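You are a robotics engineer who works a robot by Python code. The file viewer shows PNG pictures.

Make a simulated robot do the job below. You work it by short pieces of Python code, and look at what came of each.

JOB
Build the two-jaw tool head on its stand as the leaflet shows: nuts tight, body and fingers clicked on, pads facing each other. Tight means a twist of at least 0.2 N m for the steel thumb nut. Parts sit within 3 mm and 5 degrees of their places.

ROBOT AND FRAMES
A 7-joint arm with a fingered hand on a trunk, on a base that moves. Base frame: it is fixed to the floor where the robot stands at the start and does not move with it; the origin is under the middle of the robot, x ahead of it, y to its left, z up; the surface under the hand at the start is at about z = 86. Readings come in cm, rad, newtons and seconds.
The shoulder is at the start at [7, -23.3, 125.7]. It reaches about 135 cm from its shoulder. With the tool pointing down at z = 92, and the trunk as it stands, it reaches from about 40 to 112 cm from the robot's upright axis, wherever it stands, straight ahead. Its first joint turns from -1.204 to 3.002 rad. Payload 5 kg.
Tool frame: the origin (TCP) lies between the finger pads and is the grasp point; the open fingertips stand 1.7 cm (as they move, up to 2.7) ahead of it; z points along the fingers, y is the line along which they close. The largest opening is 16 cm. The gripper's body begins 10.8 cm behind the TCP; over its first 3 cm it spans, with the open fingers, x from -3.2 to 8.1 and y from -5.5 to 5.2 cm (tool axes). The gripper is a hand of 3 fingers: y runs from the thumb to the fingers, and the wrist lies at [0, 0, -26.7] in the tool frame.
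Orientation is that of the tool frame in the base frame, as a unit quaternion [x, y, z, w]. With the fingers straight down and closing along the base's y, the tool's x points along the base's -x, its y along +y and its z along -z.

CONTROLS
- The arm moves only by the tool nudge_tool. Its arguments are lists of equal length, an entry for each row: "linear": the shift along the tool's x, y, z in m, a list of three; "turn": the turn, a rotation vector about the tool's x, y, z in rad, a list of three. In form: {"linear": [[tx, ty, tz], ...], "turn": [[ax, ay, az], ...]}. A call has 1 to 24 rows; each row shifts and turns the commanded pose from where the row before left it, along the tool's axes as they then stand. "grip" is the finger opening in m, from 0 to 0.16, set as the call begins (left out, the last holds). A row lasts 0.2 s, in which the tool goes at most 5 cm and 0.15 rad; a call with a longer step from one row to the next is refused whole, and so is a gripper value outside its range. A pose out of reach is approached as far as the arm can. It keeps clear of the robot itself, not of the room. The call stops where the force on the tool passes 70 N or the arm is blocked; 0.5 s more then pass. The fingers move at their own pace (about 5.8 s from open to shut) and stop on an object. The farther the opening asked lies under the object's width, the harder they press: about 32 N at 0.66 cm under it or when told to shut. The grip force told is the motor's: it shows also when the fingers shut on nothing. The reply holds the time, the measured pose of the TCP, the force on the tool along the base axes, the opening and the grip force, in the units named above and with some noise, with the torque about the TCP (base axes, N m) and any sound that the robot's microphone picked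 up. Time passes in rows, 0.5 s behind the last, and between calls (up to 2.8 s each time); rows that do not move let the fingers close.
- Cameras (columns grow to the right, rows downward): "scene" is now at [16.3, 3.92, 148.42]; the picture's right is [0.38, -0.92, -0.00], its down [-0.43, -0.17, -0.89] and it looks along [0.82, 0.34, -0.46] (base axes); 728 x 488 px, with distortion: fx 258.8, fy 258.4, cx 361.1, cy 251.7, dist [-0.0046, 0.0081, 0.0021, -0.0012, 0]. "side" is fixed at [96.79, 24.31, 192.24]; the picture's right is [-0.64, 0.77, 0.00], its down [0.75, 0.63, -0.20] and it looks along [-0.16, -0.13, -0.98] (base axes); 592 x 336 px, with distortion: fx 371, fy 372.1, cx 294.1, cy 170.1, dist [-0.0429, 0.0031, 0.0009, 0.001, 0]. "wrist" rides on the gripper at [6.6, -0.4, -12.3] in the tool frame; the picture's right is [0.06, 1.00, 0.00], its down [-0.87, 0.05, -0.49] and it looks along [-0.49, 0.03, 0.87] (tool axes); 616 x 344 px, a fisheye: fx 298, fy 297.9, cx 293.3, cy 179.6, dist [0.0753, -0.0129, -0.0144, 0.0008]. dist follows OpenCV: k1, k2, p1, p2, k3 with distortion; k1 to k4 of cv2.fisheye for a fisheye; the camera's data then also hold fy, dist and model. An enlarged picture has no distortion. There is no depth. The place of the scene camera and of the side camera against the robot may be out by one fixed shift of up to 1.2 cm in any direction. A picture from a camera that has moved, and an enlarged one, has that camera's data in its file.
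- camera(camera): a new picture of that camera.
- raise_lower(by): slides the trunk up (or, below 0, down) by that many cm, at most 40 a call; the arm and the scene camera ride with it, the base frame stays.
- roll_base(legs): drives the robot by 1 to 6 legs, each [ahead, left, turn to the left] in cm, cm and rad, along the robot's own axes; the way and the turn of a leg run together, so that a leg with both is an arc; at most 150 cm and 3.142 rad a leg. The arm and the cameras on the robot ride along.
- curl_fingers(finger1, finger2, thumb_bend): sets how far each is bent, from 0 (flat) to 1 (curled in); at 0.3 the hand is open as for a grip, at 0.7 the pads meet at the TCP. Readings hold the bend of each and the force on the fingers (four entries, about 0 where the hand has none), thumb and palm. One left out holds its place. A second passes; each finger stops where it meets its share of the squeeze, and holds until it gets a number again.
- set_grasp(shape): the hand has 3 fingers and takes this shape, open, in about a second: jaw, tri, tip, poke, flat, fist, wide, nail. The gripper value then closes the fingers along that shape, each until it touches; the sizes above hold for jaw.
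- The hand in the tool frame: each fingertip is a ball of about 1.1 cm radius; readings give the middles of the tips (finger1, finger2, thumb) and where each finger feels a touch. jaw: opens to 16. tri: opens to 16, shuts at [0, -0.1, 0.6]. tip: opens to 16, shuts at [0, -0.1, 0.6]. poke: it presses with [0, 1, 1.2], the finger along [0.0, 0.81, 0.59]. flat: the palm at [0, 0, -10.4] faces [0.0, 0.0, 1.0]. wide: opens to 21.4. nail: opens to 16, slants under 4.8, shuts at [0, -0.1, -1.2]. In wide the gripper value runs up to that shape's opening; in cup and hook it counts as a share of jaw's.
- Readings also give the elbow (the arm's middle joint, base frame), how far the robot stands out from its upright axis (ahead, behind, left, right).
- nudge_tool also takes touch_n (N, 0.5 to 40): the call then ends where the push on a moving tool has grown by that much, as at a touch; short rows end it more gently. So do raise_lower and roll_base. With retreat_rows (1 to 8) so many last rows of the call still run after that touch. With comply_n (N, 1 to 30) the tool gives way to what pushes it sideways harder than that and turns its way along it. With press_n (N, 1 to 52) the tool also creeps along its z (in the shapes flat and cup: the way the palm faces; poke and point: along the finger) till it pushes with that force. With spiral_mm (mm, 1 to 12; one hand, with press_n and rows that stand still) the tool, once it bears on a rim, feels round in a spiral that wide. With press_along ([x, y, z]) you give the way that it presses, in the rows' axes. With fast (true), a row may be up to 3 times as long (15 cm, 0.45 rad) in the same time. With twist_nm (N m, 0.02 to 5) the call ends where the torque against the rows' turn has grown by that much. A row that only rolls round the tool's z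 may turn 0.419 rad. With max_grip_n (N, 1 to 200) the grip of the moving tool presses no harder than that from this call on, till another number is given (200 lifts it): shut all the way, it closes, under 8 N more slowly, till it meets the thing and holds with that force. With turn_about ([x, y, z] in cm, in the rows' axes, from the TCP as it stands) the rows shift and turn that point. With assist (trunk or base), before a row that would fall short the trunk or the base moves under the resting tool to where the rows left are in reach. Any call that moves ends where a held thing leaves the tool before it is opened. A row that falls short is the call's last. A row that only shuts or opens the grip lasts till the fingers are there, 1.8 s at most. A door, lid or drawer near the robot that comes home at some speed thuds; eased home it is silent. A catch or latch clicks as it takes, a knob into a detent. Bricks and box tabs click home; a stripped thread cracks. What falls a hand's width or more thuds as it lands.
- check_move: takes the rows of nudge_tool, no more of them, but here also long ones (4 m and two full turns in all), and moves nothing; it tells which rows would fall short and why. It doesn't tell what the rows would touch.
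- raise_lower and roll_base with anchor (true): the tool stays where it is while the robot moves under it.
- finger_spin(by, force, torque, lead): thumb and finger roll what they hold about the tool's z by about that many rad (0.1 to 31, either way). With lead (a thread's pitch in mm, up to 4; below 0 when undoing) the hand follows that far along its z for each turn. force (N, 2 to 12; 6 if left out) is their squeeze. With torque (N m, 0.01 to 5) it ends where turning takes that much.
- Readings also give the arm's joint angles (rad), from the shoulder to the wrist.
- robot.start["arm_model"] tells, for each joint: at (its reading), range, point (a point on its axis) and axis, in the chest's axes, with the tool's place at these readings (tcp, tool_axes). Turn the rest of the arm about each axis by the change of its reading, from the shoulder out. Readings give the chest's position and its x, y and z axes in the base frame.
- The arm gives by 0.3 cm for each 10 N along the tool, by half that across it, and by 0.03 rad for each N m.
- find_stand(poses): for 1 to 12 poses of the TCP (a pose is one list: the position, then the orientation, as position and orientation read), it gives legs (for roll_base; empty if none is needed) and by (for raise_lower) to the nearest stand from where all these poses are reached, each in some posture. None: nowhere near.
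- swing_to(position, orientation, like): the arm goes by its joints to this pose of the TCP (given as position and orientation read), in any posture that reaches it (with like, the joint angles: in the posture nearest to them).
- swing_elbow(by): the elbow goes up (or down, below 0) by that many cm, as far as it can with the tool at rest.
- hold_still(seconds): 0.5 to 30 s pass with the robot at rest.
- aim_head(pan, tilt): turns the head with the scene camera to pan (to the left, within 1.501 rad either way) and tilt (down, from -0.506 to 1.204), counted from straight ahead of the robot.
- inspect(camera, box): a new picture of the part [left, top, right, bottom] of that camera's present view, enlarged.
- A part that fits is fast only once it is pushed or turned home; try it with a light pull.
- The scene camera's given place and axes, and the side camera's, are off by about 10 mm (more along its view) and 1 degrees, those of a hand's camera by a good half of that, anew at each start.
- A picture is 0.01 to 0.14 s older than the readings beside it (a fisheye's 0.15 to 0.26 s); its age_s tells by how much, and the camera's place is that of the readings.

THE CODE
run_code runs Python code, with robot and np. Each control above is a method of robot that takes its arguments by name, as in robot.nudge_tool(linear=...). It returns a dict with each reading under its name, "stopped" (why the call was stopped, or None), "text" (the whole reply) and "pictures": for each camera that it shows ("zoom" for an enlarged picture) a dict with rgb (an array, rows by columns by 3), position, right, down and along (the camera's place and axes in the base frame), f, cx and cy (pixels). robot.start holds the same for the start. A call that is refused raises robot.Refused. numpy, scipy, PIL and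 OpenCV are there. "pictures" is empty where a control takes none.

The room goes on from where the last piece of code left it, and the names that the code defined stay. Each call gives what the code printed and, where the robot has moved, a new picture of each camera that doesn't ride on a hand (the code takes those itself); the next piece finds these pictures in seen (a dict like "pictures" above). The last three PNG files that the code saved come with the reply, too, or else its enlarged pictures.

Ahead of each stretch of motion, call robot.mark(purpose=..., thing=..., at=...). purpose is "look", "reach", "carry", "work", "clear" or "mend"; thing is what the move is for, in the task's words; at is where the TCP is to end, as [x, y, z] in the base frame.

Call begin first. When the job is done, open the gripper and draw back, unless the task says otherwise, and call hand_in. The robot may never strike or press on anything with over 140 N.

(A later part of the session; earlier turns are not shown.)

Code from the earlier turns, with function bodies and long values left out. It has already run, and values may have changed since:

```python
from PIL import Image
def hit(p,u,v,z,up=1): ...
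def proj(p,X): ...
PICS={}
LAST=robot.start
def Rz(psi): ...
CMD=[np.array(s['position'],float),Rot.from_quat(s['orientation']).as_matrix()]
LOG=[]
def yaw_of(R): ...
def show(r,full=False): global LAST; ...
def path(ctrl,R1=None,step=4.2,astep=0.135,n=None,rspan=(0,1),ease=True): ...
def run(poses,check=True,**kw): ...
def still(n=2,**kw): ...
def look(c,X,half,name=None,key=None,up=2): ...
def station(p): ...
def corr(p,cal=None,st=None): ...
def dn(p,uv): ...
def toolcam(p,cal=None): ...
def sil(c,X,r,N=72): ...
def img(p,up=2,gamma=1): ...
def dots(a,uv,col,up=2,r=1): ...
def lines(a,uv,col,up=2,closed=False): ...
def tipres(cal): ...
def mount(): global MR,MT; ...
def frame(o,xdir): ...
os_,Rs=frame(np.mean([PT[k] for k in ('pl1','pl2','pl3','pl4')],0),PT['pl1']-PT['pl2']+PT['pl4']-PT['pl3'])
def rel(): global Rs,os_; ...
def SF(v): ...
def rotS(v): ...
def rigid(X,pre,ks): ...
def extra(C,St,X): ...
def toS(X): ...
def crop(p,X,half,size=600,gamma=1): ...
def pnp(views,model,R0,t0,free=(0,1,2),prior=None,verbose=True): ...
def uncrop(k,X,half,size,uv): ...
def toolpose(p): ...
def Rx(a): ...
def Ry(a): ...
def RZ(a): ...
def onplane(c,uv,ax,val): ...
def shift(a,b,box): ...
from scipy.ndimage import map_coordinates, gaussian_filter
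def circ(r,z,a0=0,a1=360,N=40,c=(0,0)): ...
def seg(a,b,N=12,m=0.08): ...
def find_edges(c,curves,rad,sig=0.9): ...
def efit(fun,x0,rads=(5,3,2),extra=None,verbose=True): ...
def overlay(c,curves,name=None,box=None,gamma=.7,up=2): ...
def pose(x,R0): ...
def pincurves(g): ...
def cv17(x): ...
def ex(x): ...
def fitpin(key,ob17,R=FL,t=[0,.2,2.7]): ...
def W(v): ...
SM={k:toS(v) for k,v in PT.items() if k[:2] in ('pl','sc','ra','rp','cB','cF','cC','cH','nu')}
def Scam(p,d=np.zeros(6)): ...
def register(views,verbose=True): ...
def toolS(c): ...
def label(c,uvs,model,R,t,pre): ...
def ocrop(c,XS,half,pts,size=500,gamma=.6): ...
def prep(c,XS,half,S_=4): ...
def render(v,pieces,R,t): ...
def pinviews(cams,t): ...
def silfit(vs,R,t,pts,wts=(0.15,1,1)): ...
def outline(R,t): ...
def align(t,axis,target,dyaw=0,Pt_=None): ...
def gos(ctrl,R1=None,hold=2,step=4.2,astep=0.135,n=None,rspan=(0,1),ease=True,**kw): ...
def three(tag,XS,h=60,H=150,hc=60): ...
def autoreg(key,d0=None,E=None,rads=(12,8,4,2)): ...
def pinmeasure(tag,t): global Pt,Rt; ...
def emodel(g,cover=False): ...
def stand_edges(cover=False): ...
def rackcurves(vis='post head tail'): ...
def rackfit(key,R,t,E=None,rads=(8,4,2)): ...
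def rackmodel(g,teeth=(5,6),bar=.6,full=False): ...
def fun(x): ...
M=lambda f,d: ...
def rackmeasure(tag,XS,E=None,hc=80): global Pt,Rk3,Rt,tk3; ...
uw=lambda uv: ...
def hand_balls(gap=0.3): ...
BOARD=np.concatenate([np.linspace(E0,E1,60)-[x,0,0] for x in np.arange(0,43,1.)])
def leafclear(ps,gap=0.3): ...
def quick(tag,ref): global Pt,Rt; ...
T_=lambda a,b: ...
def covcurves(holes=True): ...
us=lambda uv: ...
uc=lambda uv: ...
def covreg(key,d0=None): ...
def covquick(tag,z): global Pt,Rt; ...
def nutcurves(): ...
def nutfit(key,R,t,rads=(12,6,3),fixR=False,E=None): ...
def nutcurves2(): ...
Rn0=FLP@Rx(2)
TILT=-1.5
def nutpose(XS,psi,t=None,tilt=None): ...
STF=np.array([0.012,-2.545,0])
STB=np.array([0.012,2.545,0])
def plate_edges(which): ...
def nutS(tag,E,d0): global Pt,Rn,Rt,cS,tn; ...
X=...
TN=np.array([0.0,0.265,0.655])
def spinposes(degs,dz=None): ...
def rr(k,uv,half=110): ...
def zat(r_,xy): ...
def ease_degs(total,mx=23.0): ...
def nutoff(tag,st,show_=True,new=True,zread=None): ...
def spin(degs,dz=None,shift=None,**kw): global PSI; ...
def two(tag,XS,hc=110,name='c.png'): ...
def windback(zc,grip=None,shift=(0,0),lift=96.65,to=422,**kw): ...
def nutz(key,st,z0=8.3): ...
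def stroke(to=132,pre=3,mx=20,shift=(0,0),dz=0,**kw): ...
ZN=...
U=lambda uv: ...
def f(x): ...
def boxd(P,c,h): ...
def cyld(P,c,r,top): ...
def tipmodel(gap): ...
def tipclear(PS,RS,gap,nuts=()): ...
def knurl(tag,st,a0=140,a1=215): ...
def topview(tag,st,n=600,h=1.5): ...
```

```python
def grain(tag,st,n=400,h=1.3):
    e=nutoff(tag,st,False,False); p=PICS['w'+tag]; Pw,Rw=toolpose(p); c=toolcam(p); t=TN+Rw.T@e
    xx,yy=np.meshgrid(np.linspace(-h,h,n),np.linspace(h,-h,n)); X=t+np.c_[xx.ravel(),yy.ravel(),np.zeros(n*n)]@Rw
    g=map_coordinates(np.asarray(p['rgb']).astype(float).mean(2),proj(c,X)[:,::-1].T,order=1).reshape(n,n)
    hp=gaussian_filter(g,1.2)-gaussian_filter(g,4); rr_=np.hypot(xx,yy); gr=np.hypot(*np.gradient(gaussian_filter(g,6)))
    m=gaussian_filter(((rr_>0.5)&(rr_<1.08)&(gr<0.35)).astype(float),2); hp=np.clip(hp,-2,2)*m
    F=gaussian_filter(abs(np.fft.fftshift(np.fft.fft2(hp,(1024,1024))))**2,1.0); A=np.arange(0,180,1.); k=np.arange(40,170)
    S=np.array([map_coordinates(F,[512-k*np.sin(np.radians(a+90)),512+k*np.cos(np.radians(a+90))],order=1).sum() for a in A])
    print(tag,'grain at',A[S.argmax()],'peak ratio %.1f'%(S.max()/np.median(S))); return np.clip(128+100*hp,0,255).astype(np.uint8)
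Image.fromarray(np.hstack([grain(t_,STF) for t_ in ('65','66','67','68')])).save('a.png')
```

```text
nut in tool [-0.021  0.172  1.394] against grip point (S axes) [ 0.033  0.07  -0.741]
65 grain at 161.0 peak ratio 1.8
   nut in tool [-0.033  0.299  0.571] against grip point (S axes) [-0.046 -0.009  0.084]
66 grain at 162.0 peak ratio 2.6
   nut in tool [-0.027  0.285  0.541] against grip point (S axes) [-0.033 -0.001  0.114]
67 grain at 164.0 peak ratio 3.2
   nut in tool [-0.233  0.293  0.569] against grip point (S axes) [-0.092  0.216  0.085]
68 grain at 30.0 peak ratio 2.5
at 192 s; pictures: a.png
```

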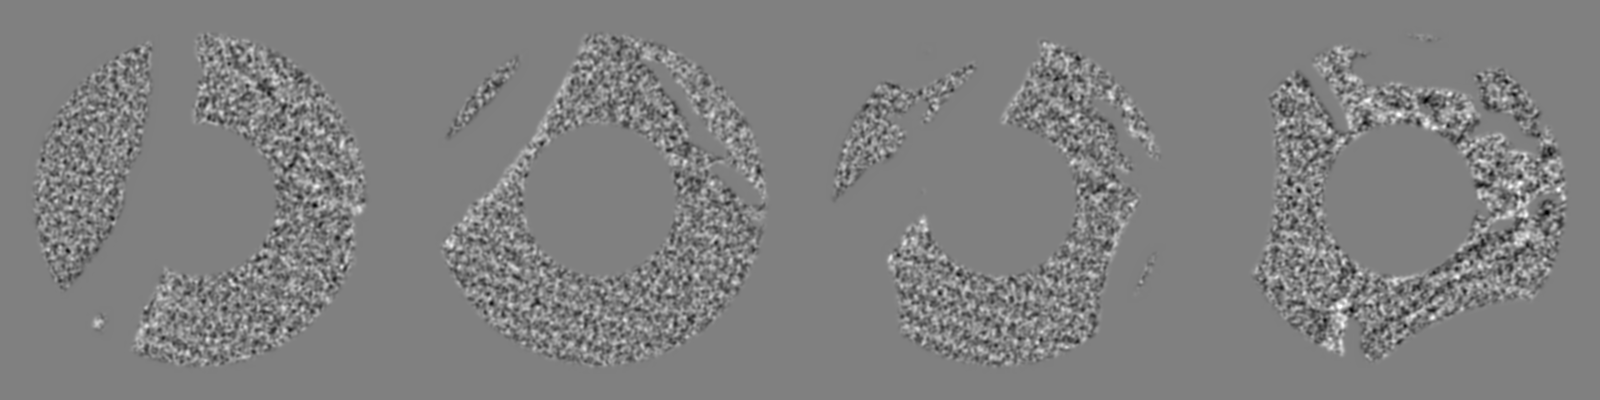

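```python
def radial(tag,st,r0,a0,a1,w=0.04):
    e=nutoff(tag,st,False,False); p=PICS['w'+tag]; Pw,Rw=toolpose(p); c=toolcam(p); t=TN+Rw.T@e; y=yaw_of(Rw)
    a=np.radians(y+np.arange(a0,a1,0.5)); rs=np.linspace(r0-w,r0+w,41); G=gaussian_filter(np.asarray(p['rgb']).astype(float).mean(2),0.6)
    V=np.array([map_coordinates(G,proj(c,t+np.c_[r*np.cos(a),r*np.sin(a),0*a]@Rw)[:,::-1].T,order=3) for r in rs]).T
    D=np.maximum(-np.gradient(V,axis=1),0)**3; rr_=(D*rs).sum(1)/D.sum(1); return a,rr_
for tag in ('66','67','68'):
    for r0,a0,a1 in ((0.398,-100,100),(1.19,145,212)):
        a,q=radial(tag,STF,r0,a0,a1); q=(q-gaussian_filter(q,30,mode='nearest'))*np.hanning(len(q))
        S={k:(q*np.exp(1j*k*a)).sum()/len(q)*4e4 for k in (12,16,20,24,28,32,36,40,48)}
        print(tag,r0,' '.join('%d:%.0f@%.1f'%(k,abs(z),np.degrees(np.angle(z))/k%(360/k)) for k,z in S.items()))
```

```text
nut in tool [-0.033  0.299  0.571] against grip point (S axes) [-0.046 -0.009  0.084]
code117:6: RuntimeWarning: invalid value encountered in divide
  D=np.maximum(-np.gradient(V,axis=1),0)**3; rr_=(D*rs).sum(1)/D.sum(1); return a,rr_
66 0.398 12:nan@nan 16:nan@nan 20:nan@nan 24:nan@nan 28:nan@nan 32:nan@nan 36:nan@nan 40:nan@nan 48:nan@nan
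   nut in tool [-0.033  0.299  0.571] against grip point (S axes) [-0.046 -0.009  0.084]
66 1.19 12:9@29.1 16:9@15.7 20:6@6.3 24:12@11.8 28:34@5.7 32:40@1.7 36:20@8.8 40:5@7.7 48:6@2.2
   nut in tool [-0.027  0.285  0.541] against grip point (S axes) [-0.033 -0.001  0.114]
67 0.398 12:nan@nan 16:nan@nan 20:nan@nan 24:nan@nan 28:nan@nan 32:nan@nan 36:nan@nan 40:nan@nan 48:nan@nan
   nut in tool [-0.027  0.285  0.541] against grip point (S axes) [-0.033 -0.001  0.114]
67 1.19 12:8@1.1 16:17@15.3 20:16@8.6 24:11@10.7 28:37@6.1 32:31@2.1 36:16@8.6 40:12@6.5 48:7@2.6
   nut in tool [-0.233  0.293  0.569] against grip point (S axes) [-0.092  0.216  0.085]
68 0.398 12:nan@nan 16:nan@nan 20:nan@nan 24:nan@nan 28:nan@nan 32:nan@nan 36:nan@nan 40:nan@nan 48:nan@nan
   nut in tool [-0.233  0.293  0.569] against grip point (S axes) [-0.092  0.216  0.085]
68 1.19 12:27@25.5 16:27@6.5 20:49@11.3 24:56@13.3 28:43@1.5 32:25@4.4 36:20@7.4 40:21@0.4 48:17@6.3
at 192 s; pictures: none, as the robot has not moved
```

```python
r=spin([0,0,0,-3,-6,-6,-6],grip=0.0,max_grip_n=34,twist_nm=0.2)
e=nutoff('69',STF); knurl('69',STF); two('69',STF+[0,0,8.5])
```

```text
time: 193.6 | wrist_force: [-5.5, -4.6, 1.5] | mean force: [-6.25, -5.04, -0.12] | torque: [-0.01, -0.03, 0.18] | finger_gap: 1.37 | gripper_force: 32.3 | finger forces: [21.5, 20.1, 0.1, 0.0, 28.3, 0.1] | fingertips: [[1.49, 1.22, 0.57], [-1.52, 1.82, 0.62], [-0.03, -1.71, 0.39]] | touch: [[0.86, 0.81, 0.41], [-1.03, 1.19, 0.6], [-0.09, -0.79, 0.43]] | joint angles: [2.124, 1.063, -2.114, 2.328, -1.358, 0.154, 1.178] | joints allow a turn about the tool's z of: [1.745, -4.189]
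  pos [ 70.3  -11.15  95.14] yaw 202.01 zax [-0.003  0.006 -1.   ] | pos-cmd [-0.165 -0.275 -0.18 ] rot-cmd(deg) [0.037 0.066 0.213]
   nut in tool [-0.262  0.311  0.531] against grip point (S axes) [-0.091  0.251  0.124]
   nut in tool [-0.262  0.311  0.531] against grip point (S axes) [-0.091  0.251  0.124]
69 yaw 201.9 phase 5.6 deg amp 45.2
at 194 s; pictures: scene, side, a.png, c.png
```

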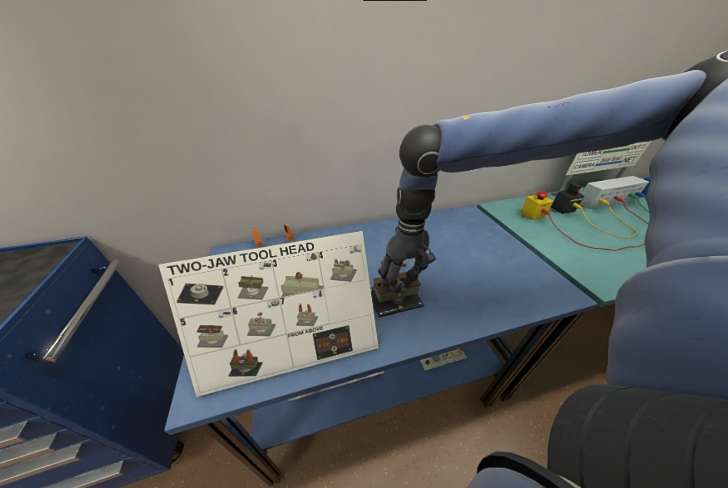

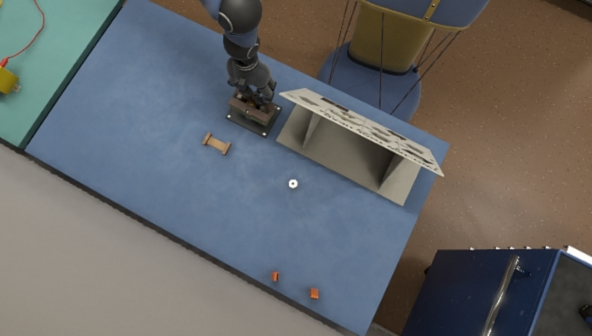

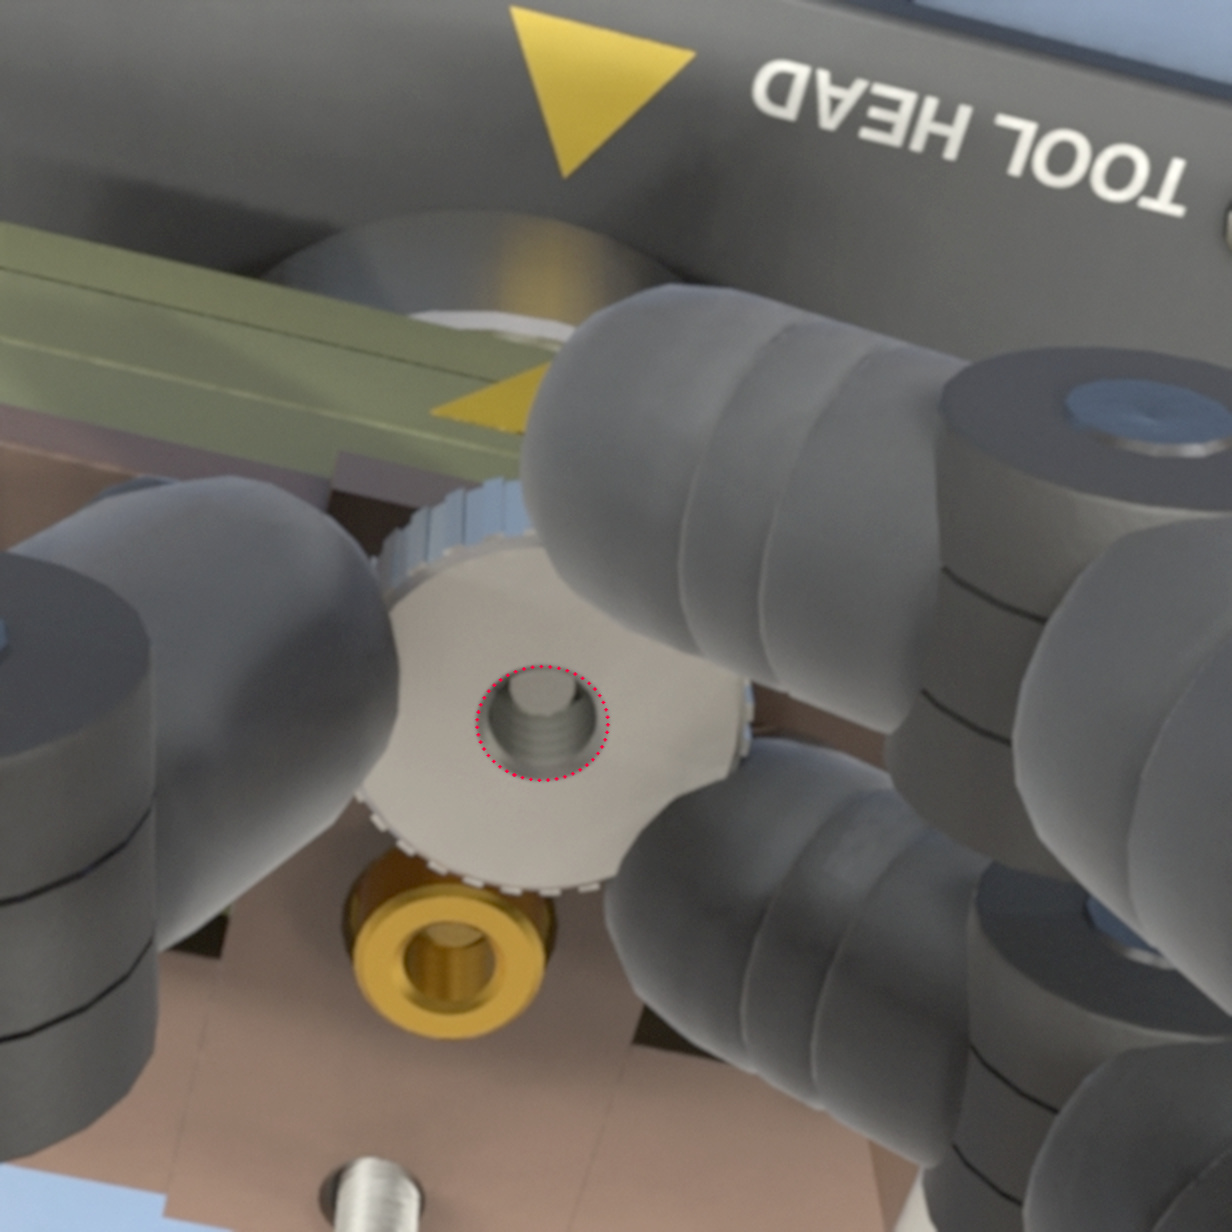

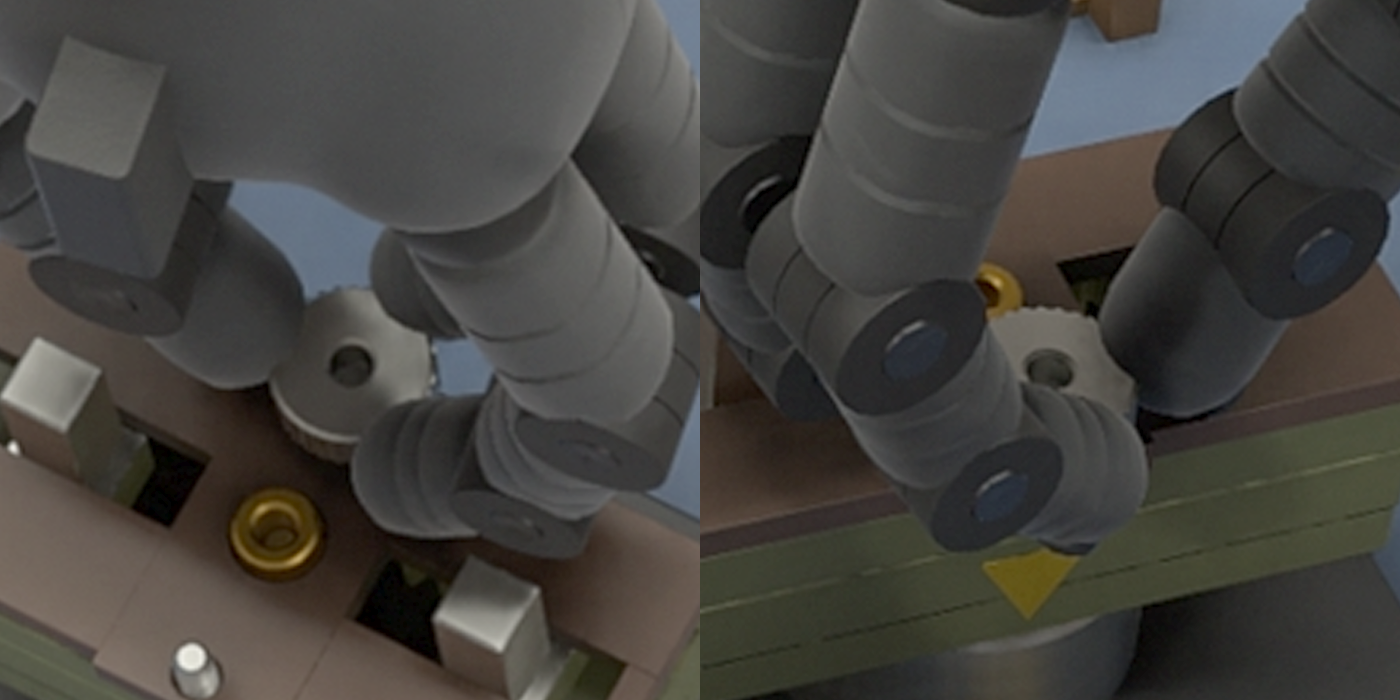

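```python
for i in range(2):
    r=robot.hold_still(seconds=0.5); print(r['time'],r['torque'],r['wrist_force'],r.get('mean force'),r['finger forces'],r['gripper_force'],r['finger_gap'])
show(r,True)
```

```text
194.1 [-0.01, -0.05, 0.23] [-5.7, -5.1, -0.3] [-4.91, -5.77, 0.45] [21.2, 20.1, 0.0, 0.0, 28.4, 0.0] 32.2 1.37
194.6 [0.01, -0.02, 0.24] [-5.7, -5.7, 0.1] [-5.19, -6.24, 0.04] [21.3, 20.1, 0.1, 0.0, 28.6, 0.0] 31.9 1.37
time: 194.6
position: [70.3, -11.14, 95.14]
orientation: [-0.191, 0.982, 0.0, -0.002]
wrist_force: [-5.7, -5.7, 0.1]
mean force: [-5.19, -6.24, 0.04]
torque: [0.01, -0.02, 0.24]
finger_gap: 1.37
gripper_force: 31.9
shape: tip
bend: [0.7, 0.66, 0.67]
finger forces: [21.3, 20.1, 0.1, 0.0, 28.6, 0.0]
fingertips: [[1.49, 1.22, 0.57], [-1.52, 1.82, 0.62], [-0.03, -1.71, 0.39]]
touch: [[0.93, 0.84, 0.48], [-1.09, 1.34, 0.52], [-0.1, -0.91, 0.45]]
joint angles: [2.124, 1.061, -2.115, 2.328, -1.36, 0.154, 1.178]
elbow: [63.09, -52.26, 139.62]
trunk travel left (down, up): [-64.7, 29.3]
robot x, y, heading: [6.78, 2.83, 0.354]
stands out: [60.3, 28.0, 28.0, 80.5]
chest position: [7.61, 2.32, 125.63]
chest axes: [[0.9392, 0.3432, -0.0027], [-0.3432, 0.9392, 0.0054], [0.0043, -0.0041, 1.0]]
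head pan, tilt: [-0.421, 0.7]
  pos [ 70.3  -11.14  95.14] yaw 202.01 zax [-0.004 -0.001 -1.   ] | pos-cmd [-0.165 -0.265 -0.18 ] rot-cmd(deg) [-0.322  0.113  0.214]
at 195 s; pictures: scene, side
```

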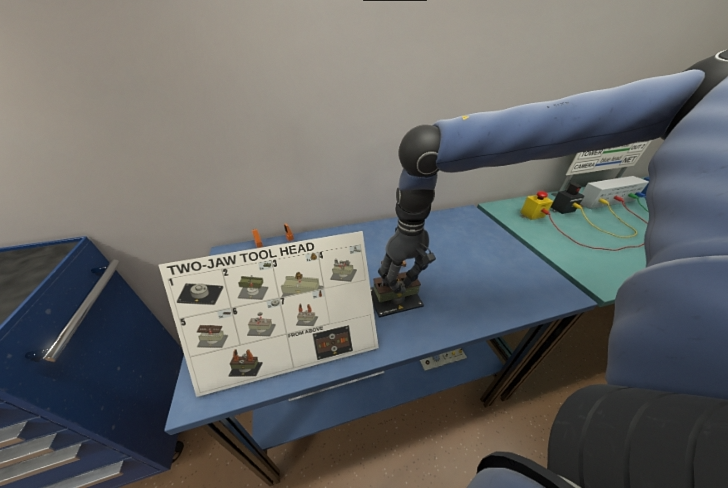

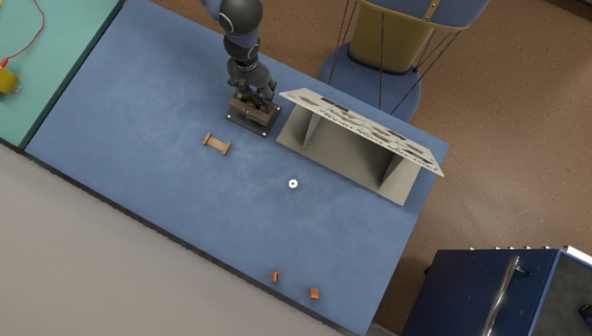

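```python
import io,contextlib
def polar(tag,st,rs=np.linspace(1.05,1.45,60)):
    with contextlib.redirect_stdout(io.StringIO()): e=nutoff(tag,st,False,False)
    p=PICS['w'+tag]; Pw,Rw=toolpose(p); c=toolcam(p); t=TN+Rw.T@e
    a=np.radians(np.arange(-60,300,0.25)); G=np.asarray(p['rgb']).astype(float)
    return np.array([np.stack([map_coordinates(G[...,k],proj(c,t+np.c_[r*np.cos(a),r*np.sin(a),0*a-0.06]@Rw)[:,::-1].T,order=1) for k in range(3)],-1) for r in rs]).astype(np.uint8)
Image.fromarray(np.vstack([polar(t_,STF) for t_ in ('62','63','64','65','66','67','68','69')])).resize((1440,960),Image.LANCZOS).save('a.png')
for t_ in ('62','63','64','65','66','67','68','69'):
    with contextlib.redirect_stdout(io.StringIO()) as f_: knurl(t_,STF,150,210); knurl(t_,STF,-42,5)
    print([l for l in f_.getvalue().split('\n') if 'phase' in l])
```

```text
['62 yaw 132.2 phase 1.8 deg amp 44.1', '62 yaw 132.2 phase 9.1 deg amp 0.4']
['63 yaw 61.9 phase 1.7 deg amp 22.7', '63 yaw 61.9 phase 2.0 deg amp 48.6']
['64 yaw 134.0 phase 6.8 deg amp 44.2', '64 yaw 134.0 phase 3.8 deg amp 0.7']
['65 yaw 246.9 phase 7.3 deg amp 22.6', '65 yaw 246.9 phase 5.1 deg amp 3.9']
['66 yaw 246.8 phase 7.4 deg amp 38.8', '66 yaw 246.8 phase 7.0 deg amp 14.1']
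['67 yaw 246.8 phase 7.5 deg amp 38.4', '67 yaw 246.8 phase 5.5 deg amp 2.2']
['68 yaw 208.0 phase 5.0 deg amp 46.8', '68 yaw 208.0 phase 3.9 deg amp 0.4']
['69 yaw 201.9 phase 5.6 deg amp 45.7', '69 yaw 201.9 phase 5.8 deg amp 0.5']
at 195 s; pictures: a.png
```

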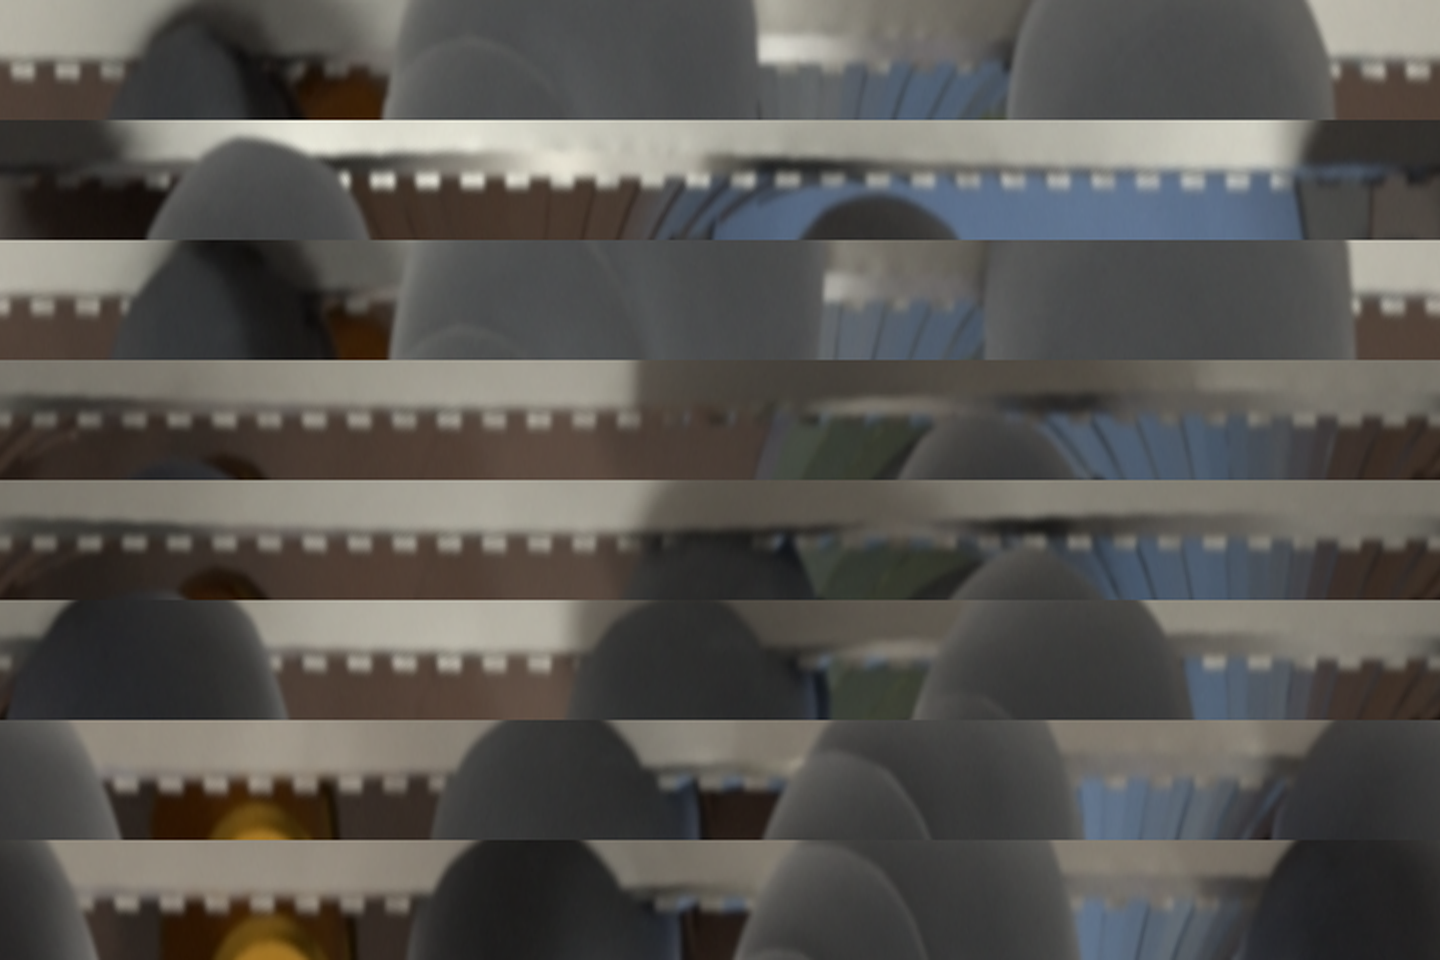

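```python
for ps_,gap,cx,up in ((202,1.52,-.26,0),(202,1.8,-.26,0),(202,1.8,-.1,0),(202,2.0,-.26,0),(202,2.0,-.26,.15),(202,2.0,-.26,.3),(206,2.0,-.26,.3),(210,2.4,-.26,.8)):
    RS=Rs.T@Rz(ps_); PS=STF+[0,0,7.95+up]-RS@[cx,.31,.57]
    print(ps_,gap,cx,up,' '.join('%s %.2f'%kv for kv in tipclear(PS,RS,gap).items() if 'post' in kv[0]))
# second nut: place from the wrist picture taken at nut 1 and the side camera
c=corr(PICS['w45n2']); print(hit(c,642,674,87.36,2), W(SM['nut2']), 'nut1 was',X,W(SM['nut1']))
```

```text
202 1.52 -0.26 0 Tpost 0.71 F1post 3.22 F2post 0.26
202 1.8 -0.26 0 Tpost 0.67 F1post 3.21 F2post 0.23
202 1.8 -0.1 0 Tpost 0.51 F1post 3.06 F2post 0.08
202 2.0 -0.26 0 Tpost 0.64 F1post 3.21 F2post 0.22
202 2.0 -0.26 0.15 Tpost 0.66 F1post 3.22 F2post 0.25
202 2.0 -0.26 0.3 Tpost 0.69 F1post 3.23 F2post 0.28
206 2.0 -0.26 0.3 Tpost 0.50 F1post 3.40 F2post 0.43
210 2.4 -0.26 0.8 Tpost 0.37 F1post 3.59 F2post 0.62
[82.333 12.943 87.36 ] [82.516 13.033 87.345] nut1 was [ 1.195 -3.06  -1.544] [91.212  3.248 87.349]
at 195 s; pictures: none, as the robot has not moved
```

```python
print(BOARD.min(0),BOARD.max(0))
robot.mark(purpose='clear',thing='first thumb nut',at=(CMD[0]+[0,0,1.5]).tolist())
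sx=CMD[1]@np.array([0.15,-0.03,0]); P0=CMD[0].copy()
r=run([(P0+sx*0.4,CMD[1]),(P0+sx*0.8,CMD[1]),(P0+sx,CMD[1]),(P0+sx,CMD[1]),(P0+sx+[0,0,0.1],CMD[1])],grip=0.022)
assert max(r['finger forces'])<2
N2=np.array([82.4,12.95,87.38]); R2=Rz(320)@Rx(-1.5); P2=N2-R2@np.array([0,0.27,0.55])+[0,0,2.0]
robot.mark(purpose='reach',thing='second thumb nut',at=(P2-[0,0,2.0]).tolist())
ps=path([CMD[0]+[0,0,4.5],W([0.5,4,14.5]),W([-3,15,14]),P2+[0,0,6],P2],R2,step=3.8,astep=0.145,rspan=(0.06,0.92))
print(len(ps),leafclear(ps,3.1)); print(np.array([np.r_[toS(p_),yaw_of(R_)] for p_,R_ in ps]))
assert leafclear(ps,3.1)>2 and len(ps)<=22
r=run(ps+[ps[-1]]*2,grip=0.031)
p=look('wrist',N2,60,None,'w70'); Pw,Rw=toolpose(p)
Rn,tn,c,cv=nutfit('w70',Rn0,Rw.T@(N2-Pw),rads=(16,8,4,2),E=nutcurves2()); overlay(c,cv,'a.png'); print(Pw+Rw@tn)
```

```text
[-51.979 -14.3    -0.7  ] [-9.9    0.515 25.873]
time: 198.0 | wrist_force: [-1.0, 1.5, -1.8] | torque: [0.02, 0.04, 0.01] | finger_gap: 1.95 | gripper_force: 0.0 | finger forces: [1.2, 0.5, 0.0, 0.0, 0.0, 0.0] | fingertips: [[1.52, 1.73, 0.62], [-1.45, 2.09, 0.74], [-0.02, -2.16, 0.41]] | touch: [[0.79, 1.11, 0.69], [-0.86, 1.34, 0.71], -] | joint angles: [2.124, 1.068, -2.108, 2.332, -1.36, 0.15, 1.182] | joints allow a turn about the tool's z of: [1.745, -4.189]
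  pos [ 70.32 -11.15  95.44] yaw 201.79 zax [ 0.001  0.006 -1.   ] | pos-cmd [-0.017 -0.191  0.02 ] rot-cmd(deg) [ 0.081 -0.159 -0.012]
18 3.0530622706250976
[[  0.237  -2.685  10.157 201.8  ]
 [  0.269  -1.884  12.32  205.872]
 [  0.346   0.079  13.719 213.864]
 [  0.31    2.498  14.125 221.857]
 [ -0.046   4.923  14.291 229.849]
 [ -0.607   7.316  14.315 237.842]
 [ -1.307   9.671  14.242 245.835]
 [ -2.497  11.792  14.008 253.827]
 [ -4.367  13.304  13.568 261.82 ]
 [ -6.594  14.163  13.007 269.813]
 [ -8.941  14.546  12.395 277.806]
 [-11.315  14.611  11.764 285.798]
 [-13.669  14.51   11.067 293.791]
 [-15.934  14.406  10.121 301.783]
 [-18.012  14.31    8.818 309.776]
 [-19.695  14.233   7.041 317.768]
 [-20.7    14.187   4.656 320.   ]
 [-20.841  14.181   3.203 320.   ]]
time: 202.1 | wrist_force: [0.5, 0.8, -0.9] | mean force: [0.09, 0.28, -0.71] | torque: [0.01, 0.0, 0.0] | finger_gap: 2.97 | gripper_force: 0.1 | finger forces: [0.1, 0.0, 0.0, 0.0, 0.1, 0.0] | fingertips: [[1.5, 2.6, 0.57], [-1.45, 2.7, 0.73], [0.02, -2.7, 0.45]] | joint angles: [1.984, 0.524, -2.178, 1.854, -1.122, 0.248, -0.815] | joints allow a turn about the tool's z of: [3.84, -2.269]
  pos [82.63 13.   89.63] yaw 319.51 zax [-0.014 -0.02  -1.   ] | pos-cmd [ 0.047 -0.168 -0.293] rot-cmd(deg) [-0.03  -0.176 -0.493]
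   efit med 0.64 inl 58/94
w70 nut top [0.039 0.047 1.777] axis [ 0.027 -0.112 -0.993]
[82.627 12.819 87.97 ]
at 202 s; pictures: scene, side, a.png
```

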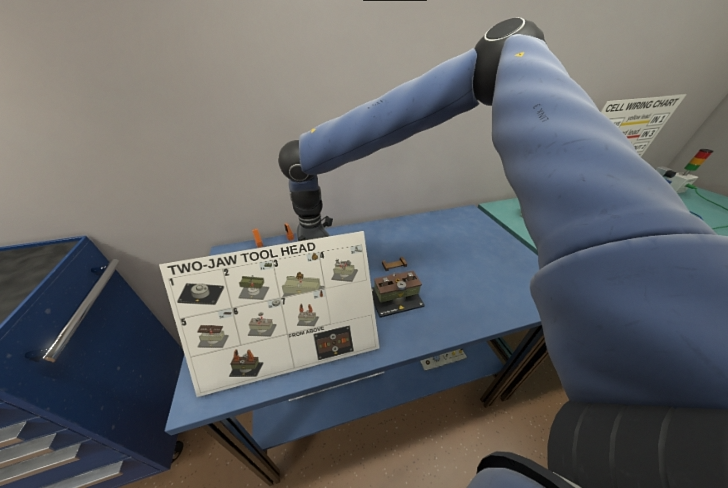

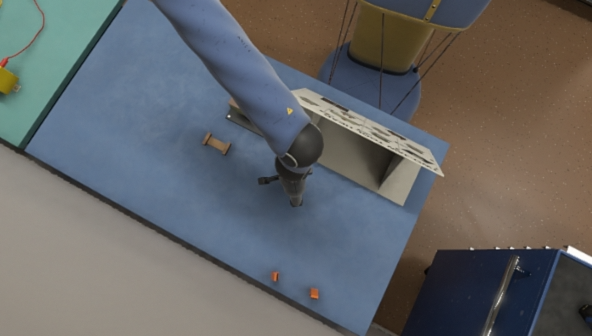

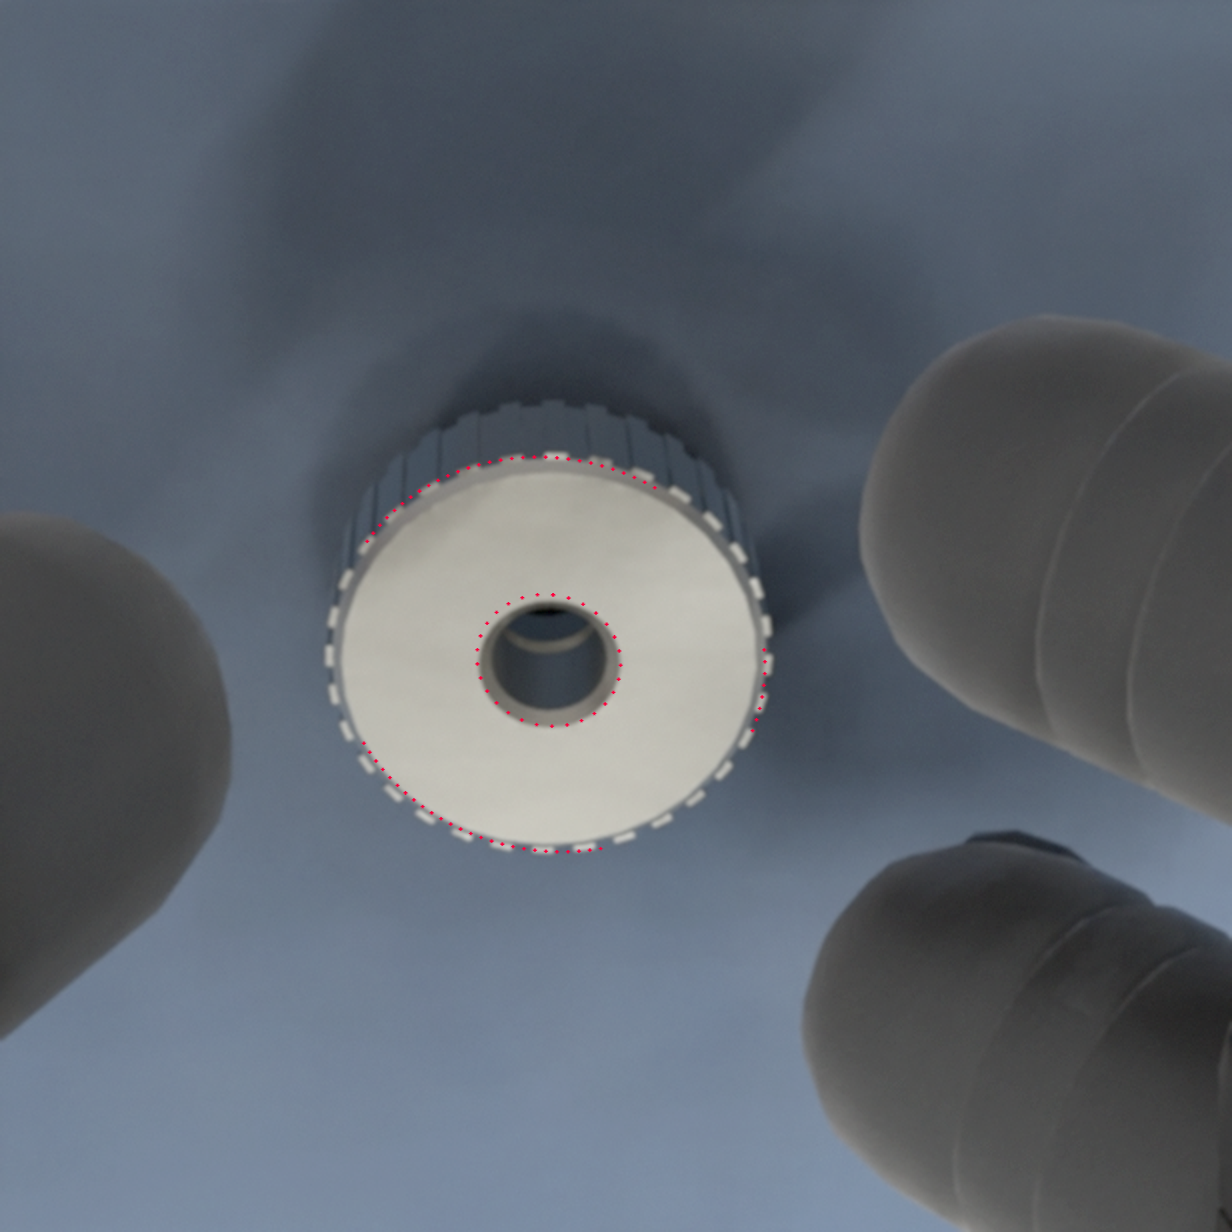

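```python
c=corr(PICS['w70']); X=hit(c,549,663,87.35,2); print(X,'dia',np.linalg.norm(hit(c,342,660,87.35,2)-hit(c,756,660,87.35,2)),Rw.T@(X-Pw))
d_=X-Rw@np.array([0,0.27,0.62])-Pw; print(d_)
z0=CMD[0][2]; zr0=LAST['position'][2]; P1=CMD[0]+d_
r=run([(P1+[0,0,h],CMD[1]) for h in (1.0,0.5,0.25,0.1,0.0,-0.08,-0.16,-0.24,-0.32)],touch_n=1.5)
assert r['stopped']
CMD[0][2]=z0+(LAST['position'][2]-zr0)
p=look('wrist',X,65,None,'w71'); Pw,Rw=toolpose(p)
ZN=LAST['position'][2]-0.64; e=nutoff('71',toS(X),new=False)
if np.linalg.norm(e[:2])<0.22 and LAST['position'][2]<88.1:
    r=still(8,grip=0.0,max_grip_n=8,press_n=3)
    CMD[0][2]=z0+(LAST['position'][2]-zr0)-0.1
    p=look('wrist',X,65,None,'w72')
    Rn,tn,c,cv=nutfit('w72',Rn0,np.array([0,.26,.64]),rads=(4,3,2),E=nutcurves2()); overlay(c,cv,'b.png')
```

```text
[82.357 13.005 87.35 ] dia 2.373930211529673 [-0.288  0.065  2.398]
[-0.115  0.309 -1.782]
time: 204.4 | wrist_force: [-0.5, 0.1, 2.1] | torque: [0.03, -0.01, -0.01] | finger_gap: 3.07 | gripper_force: 0.1 | finger forces: [0.0, 0.1, 0.1, 0.1, 1.3, 0.0] | fingertips: [[1.5, 2.6, 0.57], [-1.45, 2.7, 0.73], [0.02, -2.7, 0.45]] | touch: [-, -, [-0.13, -3.11, 1.89]] | joint angles: [1.958, 0.518, -2.18, 1.848, -1.112, 0.225, -0.812] | joints allow a turn about the tool's z of: [3.84, -2.269] | stopped in row 8: the force on the tool changed by as much as was asked; the commanded pose now lies on the row's line, as far along as the tool got
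  pos [82.56 13.34 87.97] yaw 319.51 zax [-0.014 -0.02  -1.   ] | pos-cmd [ 0.092 -0.136  0.149] rot-cmd(deg) [-0.03  -0.176 -0.493]
   nut in tool [0.026 0.208 0.645] against grip point (S axes) [-0.015  0.061  0.008]
time: 207.5 | wrist_force: [-1.0, 0.8, 2.9] | mean force: [-0.7, 0.75, 3.27] | torque: [0.06, -0.03, -0.03] | finger_gap: 1.45 | gripper_force: 8.2 | finger forces: [4.2, 3.7, 0.0, 0.1, 9.8, 0.1] | fingertips: [[1.52, 1.79, 0.62], [-1.46, 1.65, 0.66], [0.05, -1.82, 0.46]] | touch: [[1.02, 1.18, 0.55], [-0.81, 1.18, 0.64], [-0.07, -1.18, 0.77]] | joint angles: [1.957, 0.518, -2.18, 1.848, -1.11, 0.223, -0.813] | joints allow a turn about the tool's z of: [3.84, -2.269]
  pos [82.58 13.35 87.92] yaw 319.61 zax [-0.014 -0.02  -1.   ] | pos-cmd [ 0.112 -0.126 -0.343] rot-cmd(deg) [-0.029 -0.174 -0.385]
   efit med 0.29 inl 94/94
w72 nut top [0.074 0.28  0.595] axis [ 0.008  0.038 -0.999]
at 208 s; pictures: scene, side, a.png, b.png
```

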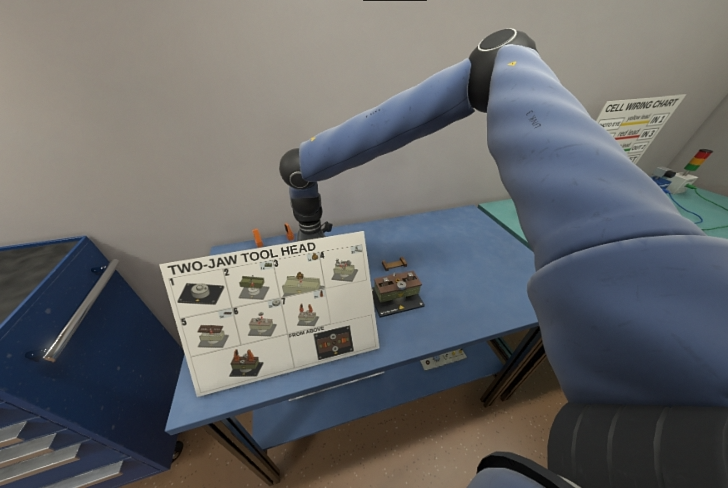

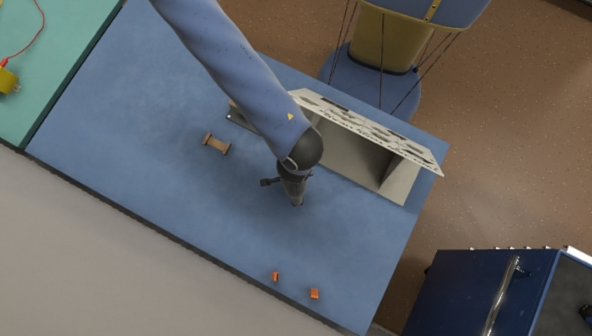

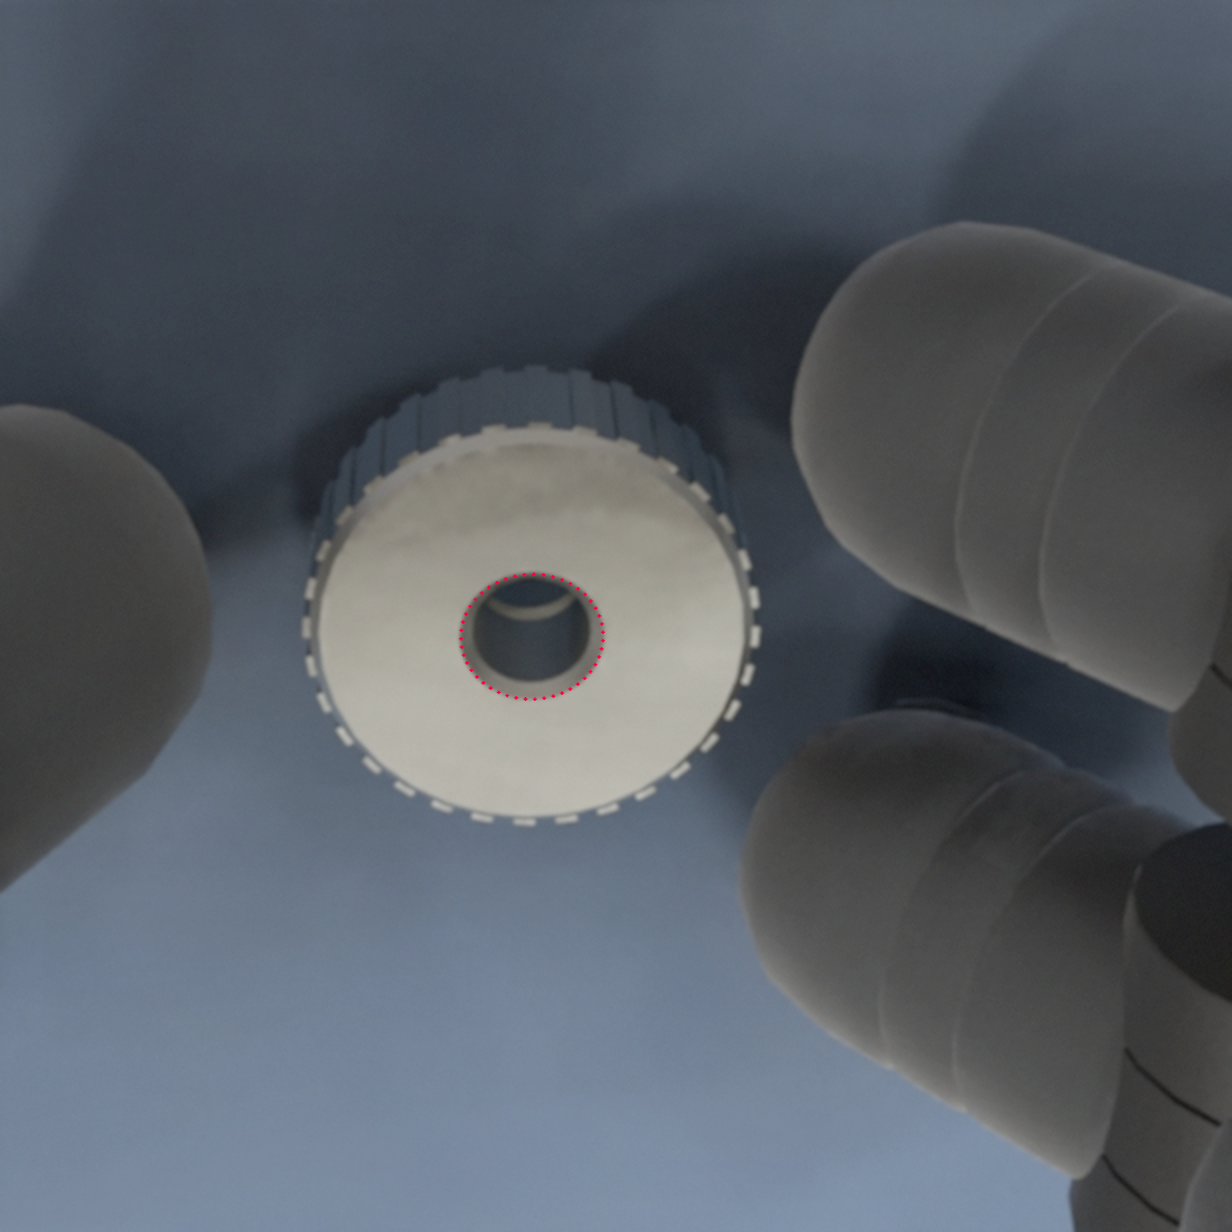

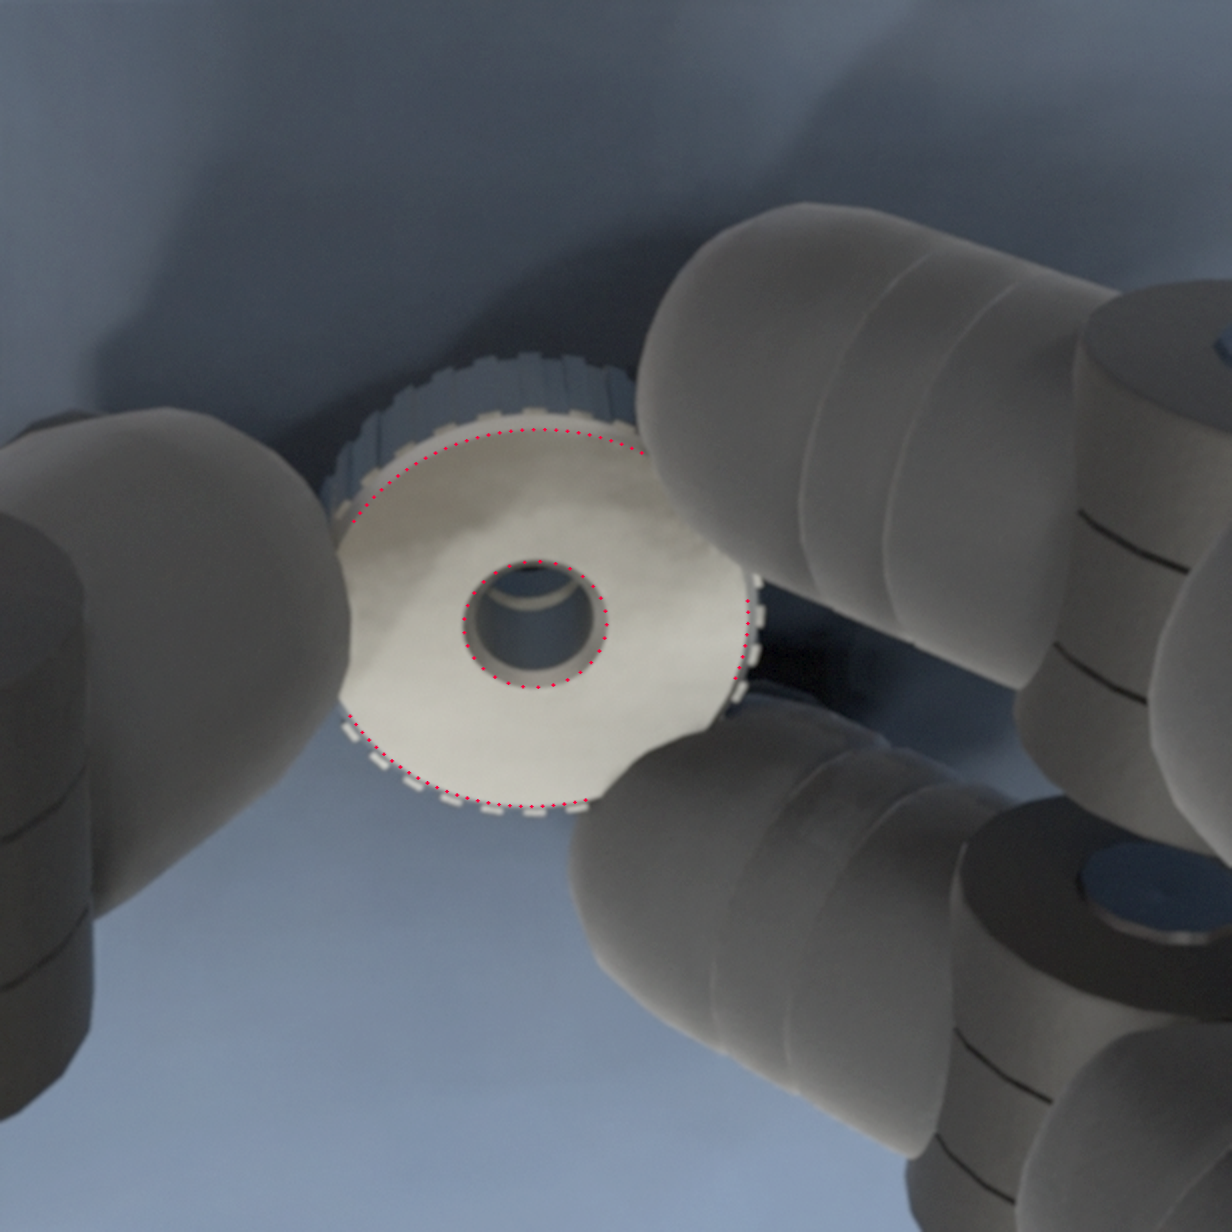

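```python
CMD[0]=np.array(LAST['position'])+[0,0,-0.1]
R=Rz(422)@Rx(TILT); PB=np.array([70.15,-10.52,95.73])+SF([0,5.09,0])+R@(np.array([0,0.265,0.655]))   # nut top on the thread's start, in reading terms
robot.mark(purpose='carry',thing='second thumb nut',at=(PB-R@tn).tolist())
r=gos([CMD[0]+[0,0,2.2]],None,hold=0,step=0.8,ease=False)
p=look('wrist',np.array(LAST['position'])+[0,0,-.6],65,None,'w73'); Rn,tn,c,cv=nutfit('w73',Rn0,tn,rads=(4,3,2),E=nutcurves2()); overlay(c,cv,'a.png')
assert not r['stopped'] and abs(tn[0])<0.16 and tn[2]<0.75
P=PB-R@tn+[0,0,0.95]
ps=path([CMD[0]+[0,0,7],W([-2,15.5,14]),P+[0,0,4.8],P],R,step=3.5,rspan=(0.05,0.88))
print(len(ps),leafclear(ps,1.4)); print(np.array([toS(p_) for p_,_ in ps])[-6:])
assert leafclear(ps,1.4)>2
r=run(ps+[ps[-1]]*3)
three('74',STB+[0,0,8.5],h=70,H=160,hc=70)
```

```text
time: 208.7 | wrist_force: [-0.1, -0.1, 0.0] | torque: [-0.03, -0.02, -0.02] | finger_gap: 1.45 | gripper_force: 7.3 | finger forces: [4.2, 3.5, 0.1, 0.0, 7.2, 0.0] | fingertips: [[1.52, 1.79, 0.62], [-1.46, 1.65, 0.66], [0.05, -1.82, 0.46]] | touch: [[1.04, 1.21, 0.62], [-0.83, 1.11, 0.65], [0.13, -0.88, 0.53]] | joint angles: [1.981, 0.524, -2.168, 1.854, -1.133, 0.246, -0.812] | joints allow a turn about the tool's z of: [3.84, -2.269]
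  pos [82.5  13.27 90.08] yaw 319.61 zax [-0.016 -0.022 -1.   ] | pos-cmd [-0.08 -0.08  0.06] rot-cmd(deg) [-0.098 -0.027 -0.386]
   efit med 0.26 inl 93/94
w73 nut top [0.077 0.274 0.618] axis [ 0.01   0.044 -0.999]
17 4.0604866563660975
[[-1.514 10.552 14.231]
 [-1.023  8.332 14.381]
 [-0.716  6.075 14.249]
 [-0.41   3.837 13.442]
 [-0.202  2.31  11.272]
 [-0.181  2.153  9.922]]
time: 212.9 | wrist_force: [-0.3, 0.4, -0.3] | mean force: [0.31, -0.23, -0.45] | torque: [0.0, 0.02, 0.02] | finger_gap: 1.45 | gripper_force: 5.2 | finger forces: [3.3, 2.7, 0.0, 0.0, 5.2, 0.1] | fingertips: [[1.52, 1.79, 0.62], [-1.49, 1.63, 0.71], [0.05, -1.82, 0.46]] | touch: [[1.0, 1.26, 0.62], [-0.8, 1.09, 0.65], [0.0, -0.91, 0.5]] | joint angles: [2.271, 0.946, -2.309, 2.239, -1.241, 0.19, -2.688] | joints allow a turn about the tool's z of: [5.585, -0.175]
  pos [74.88 -9.51 96.7 ] yaw 61.75 zax [ 0.024 -0.016 -1.   ] | pos-cmd [-0.206  0.022  0.058] rot-cmd(deg) [-0.216 -0.034 -0.252]
at 213 s; pictures: scene, side, a.png, b.png, c.png
```

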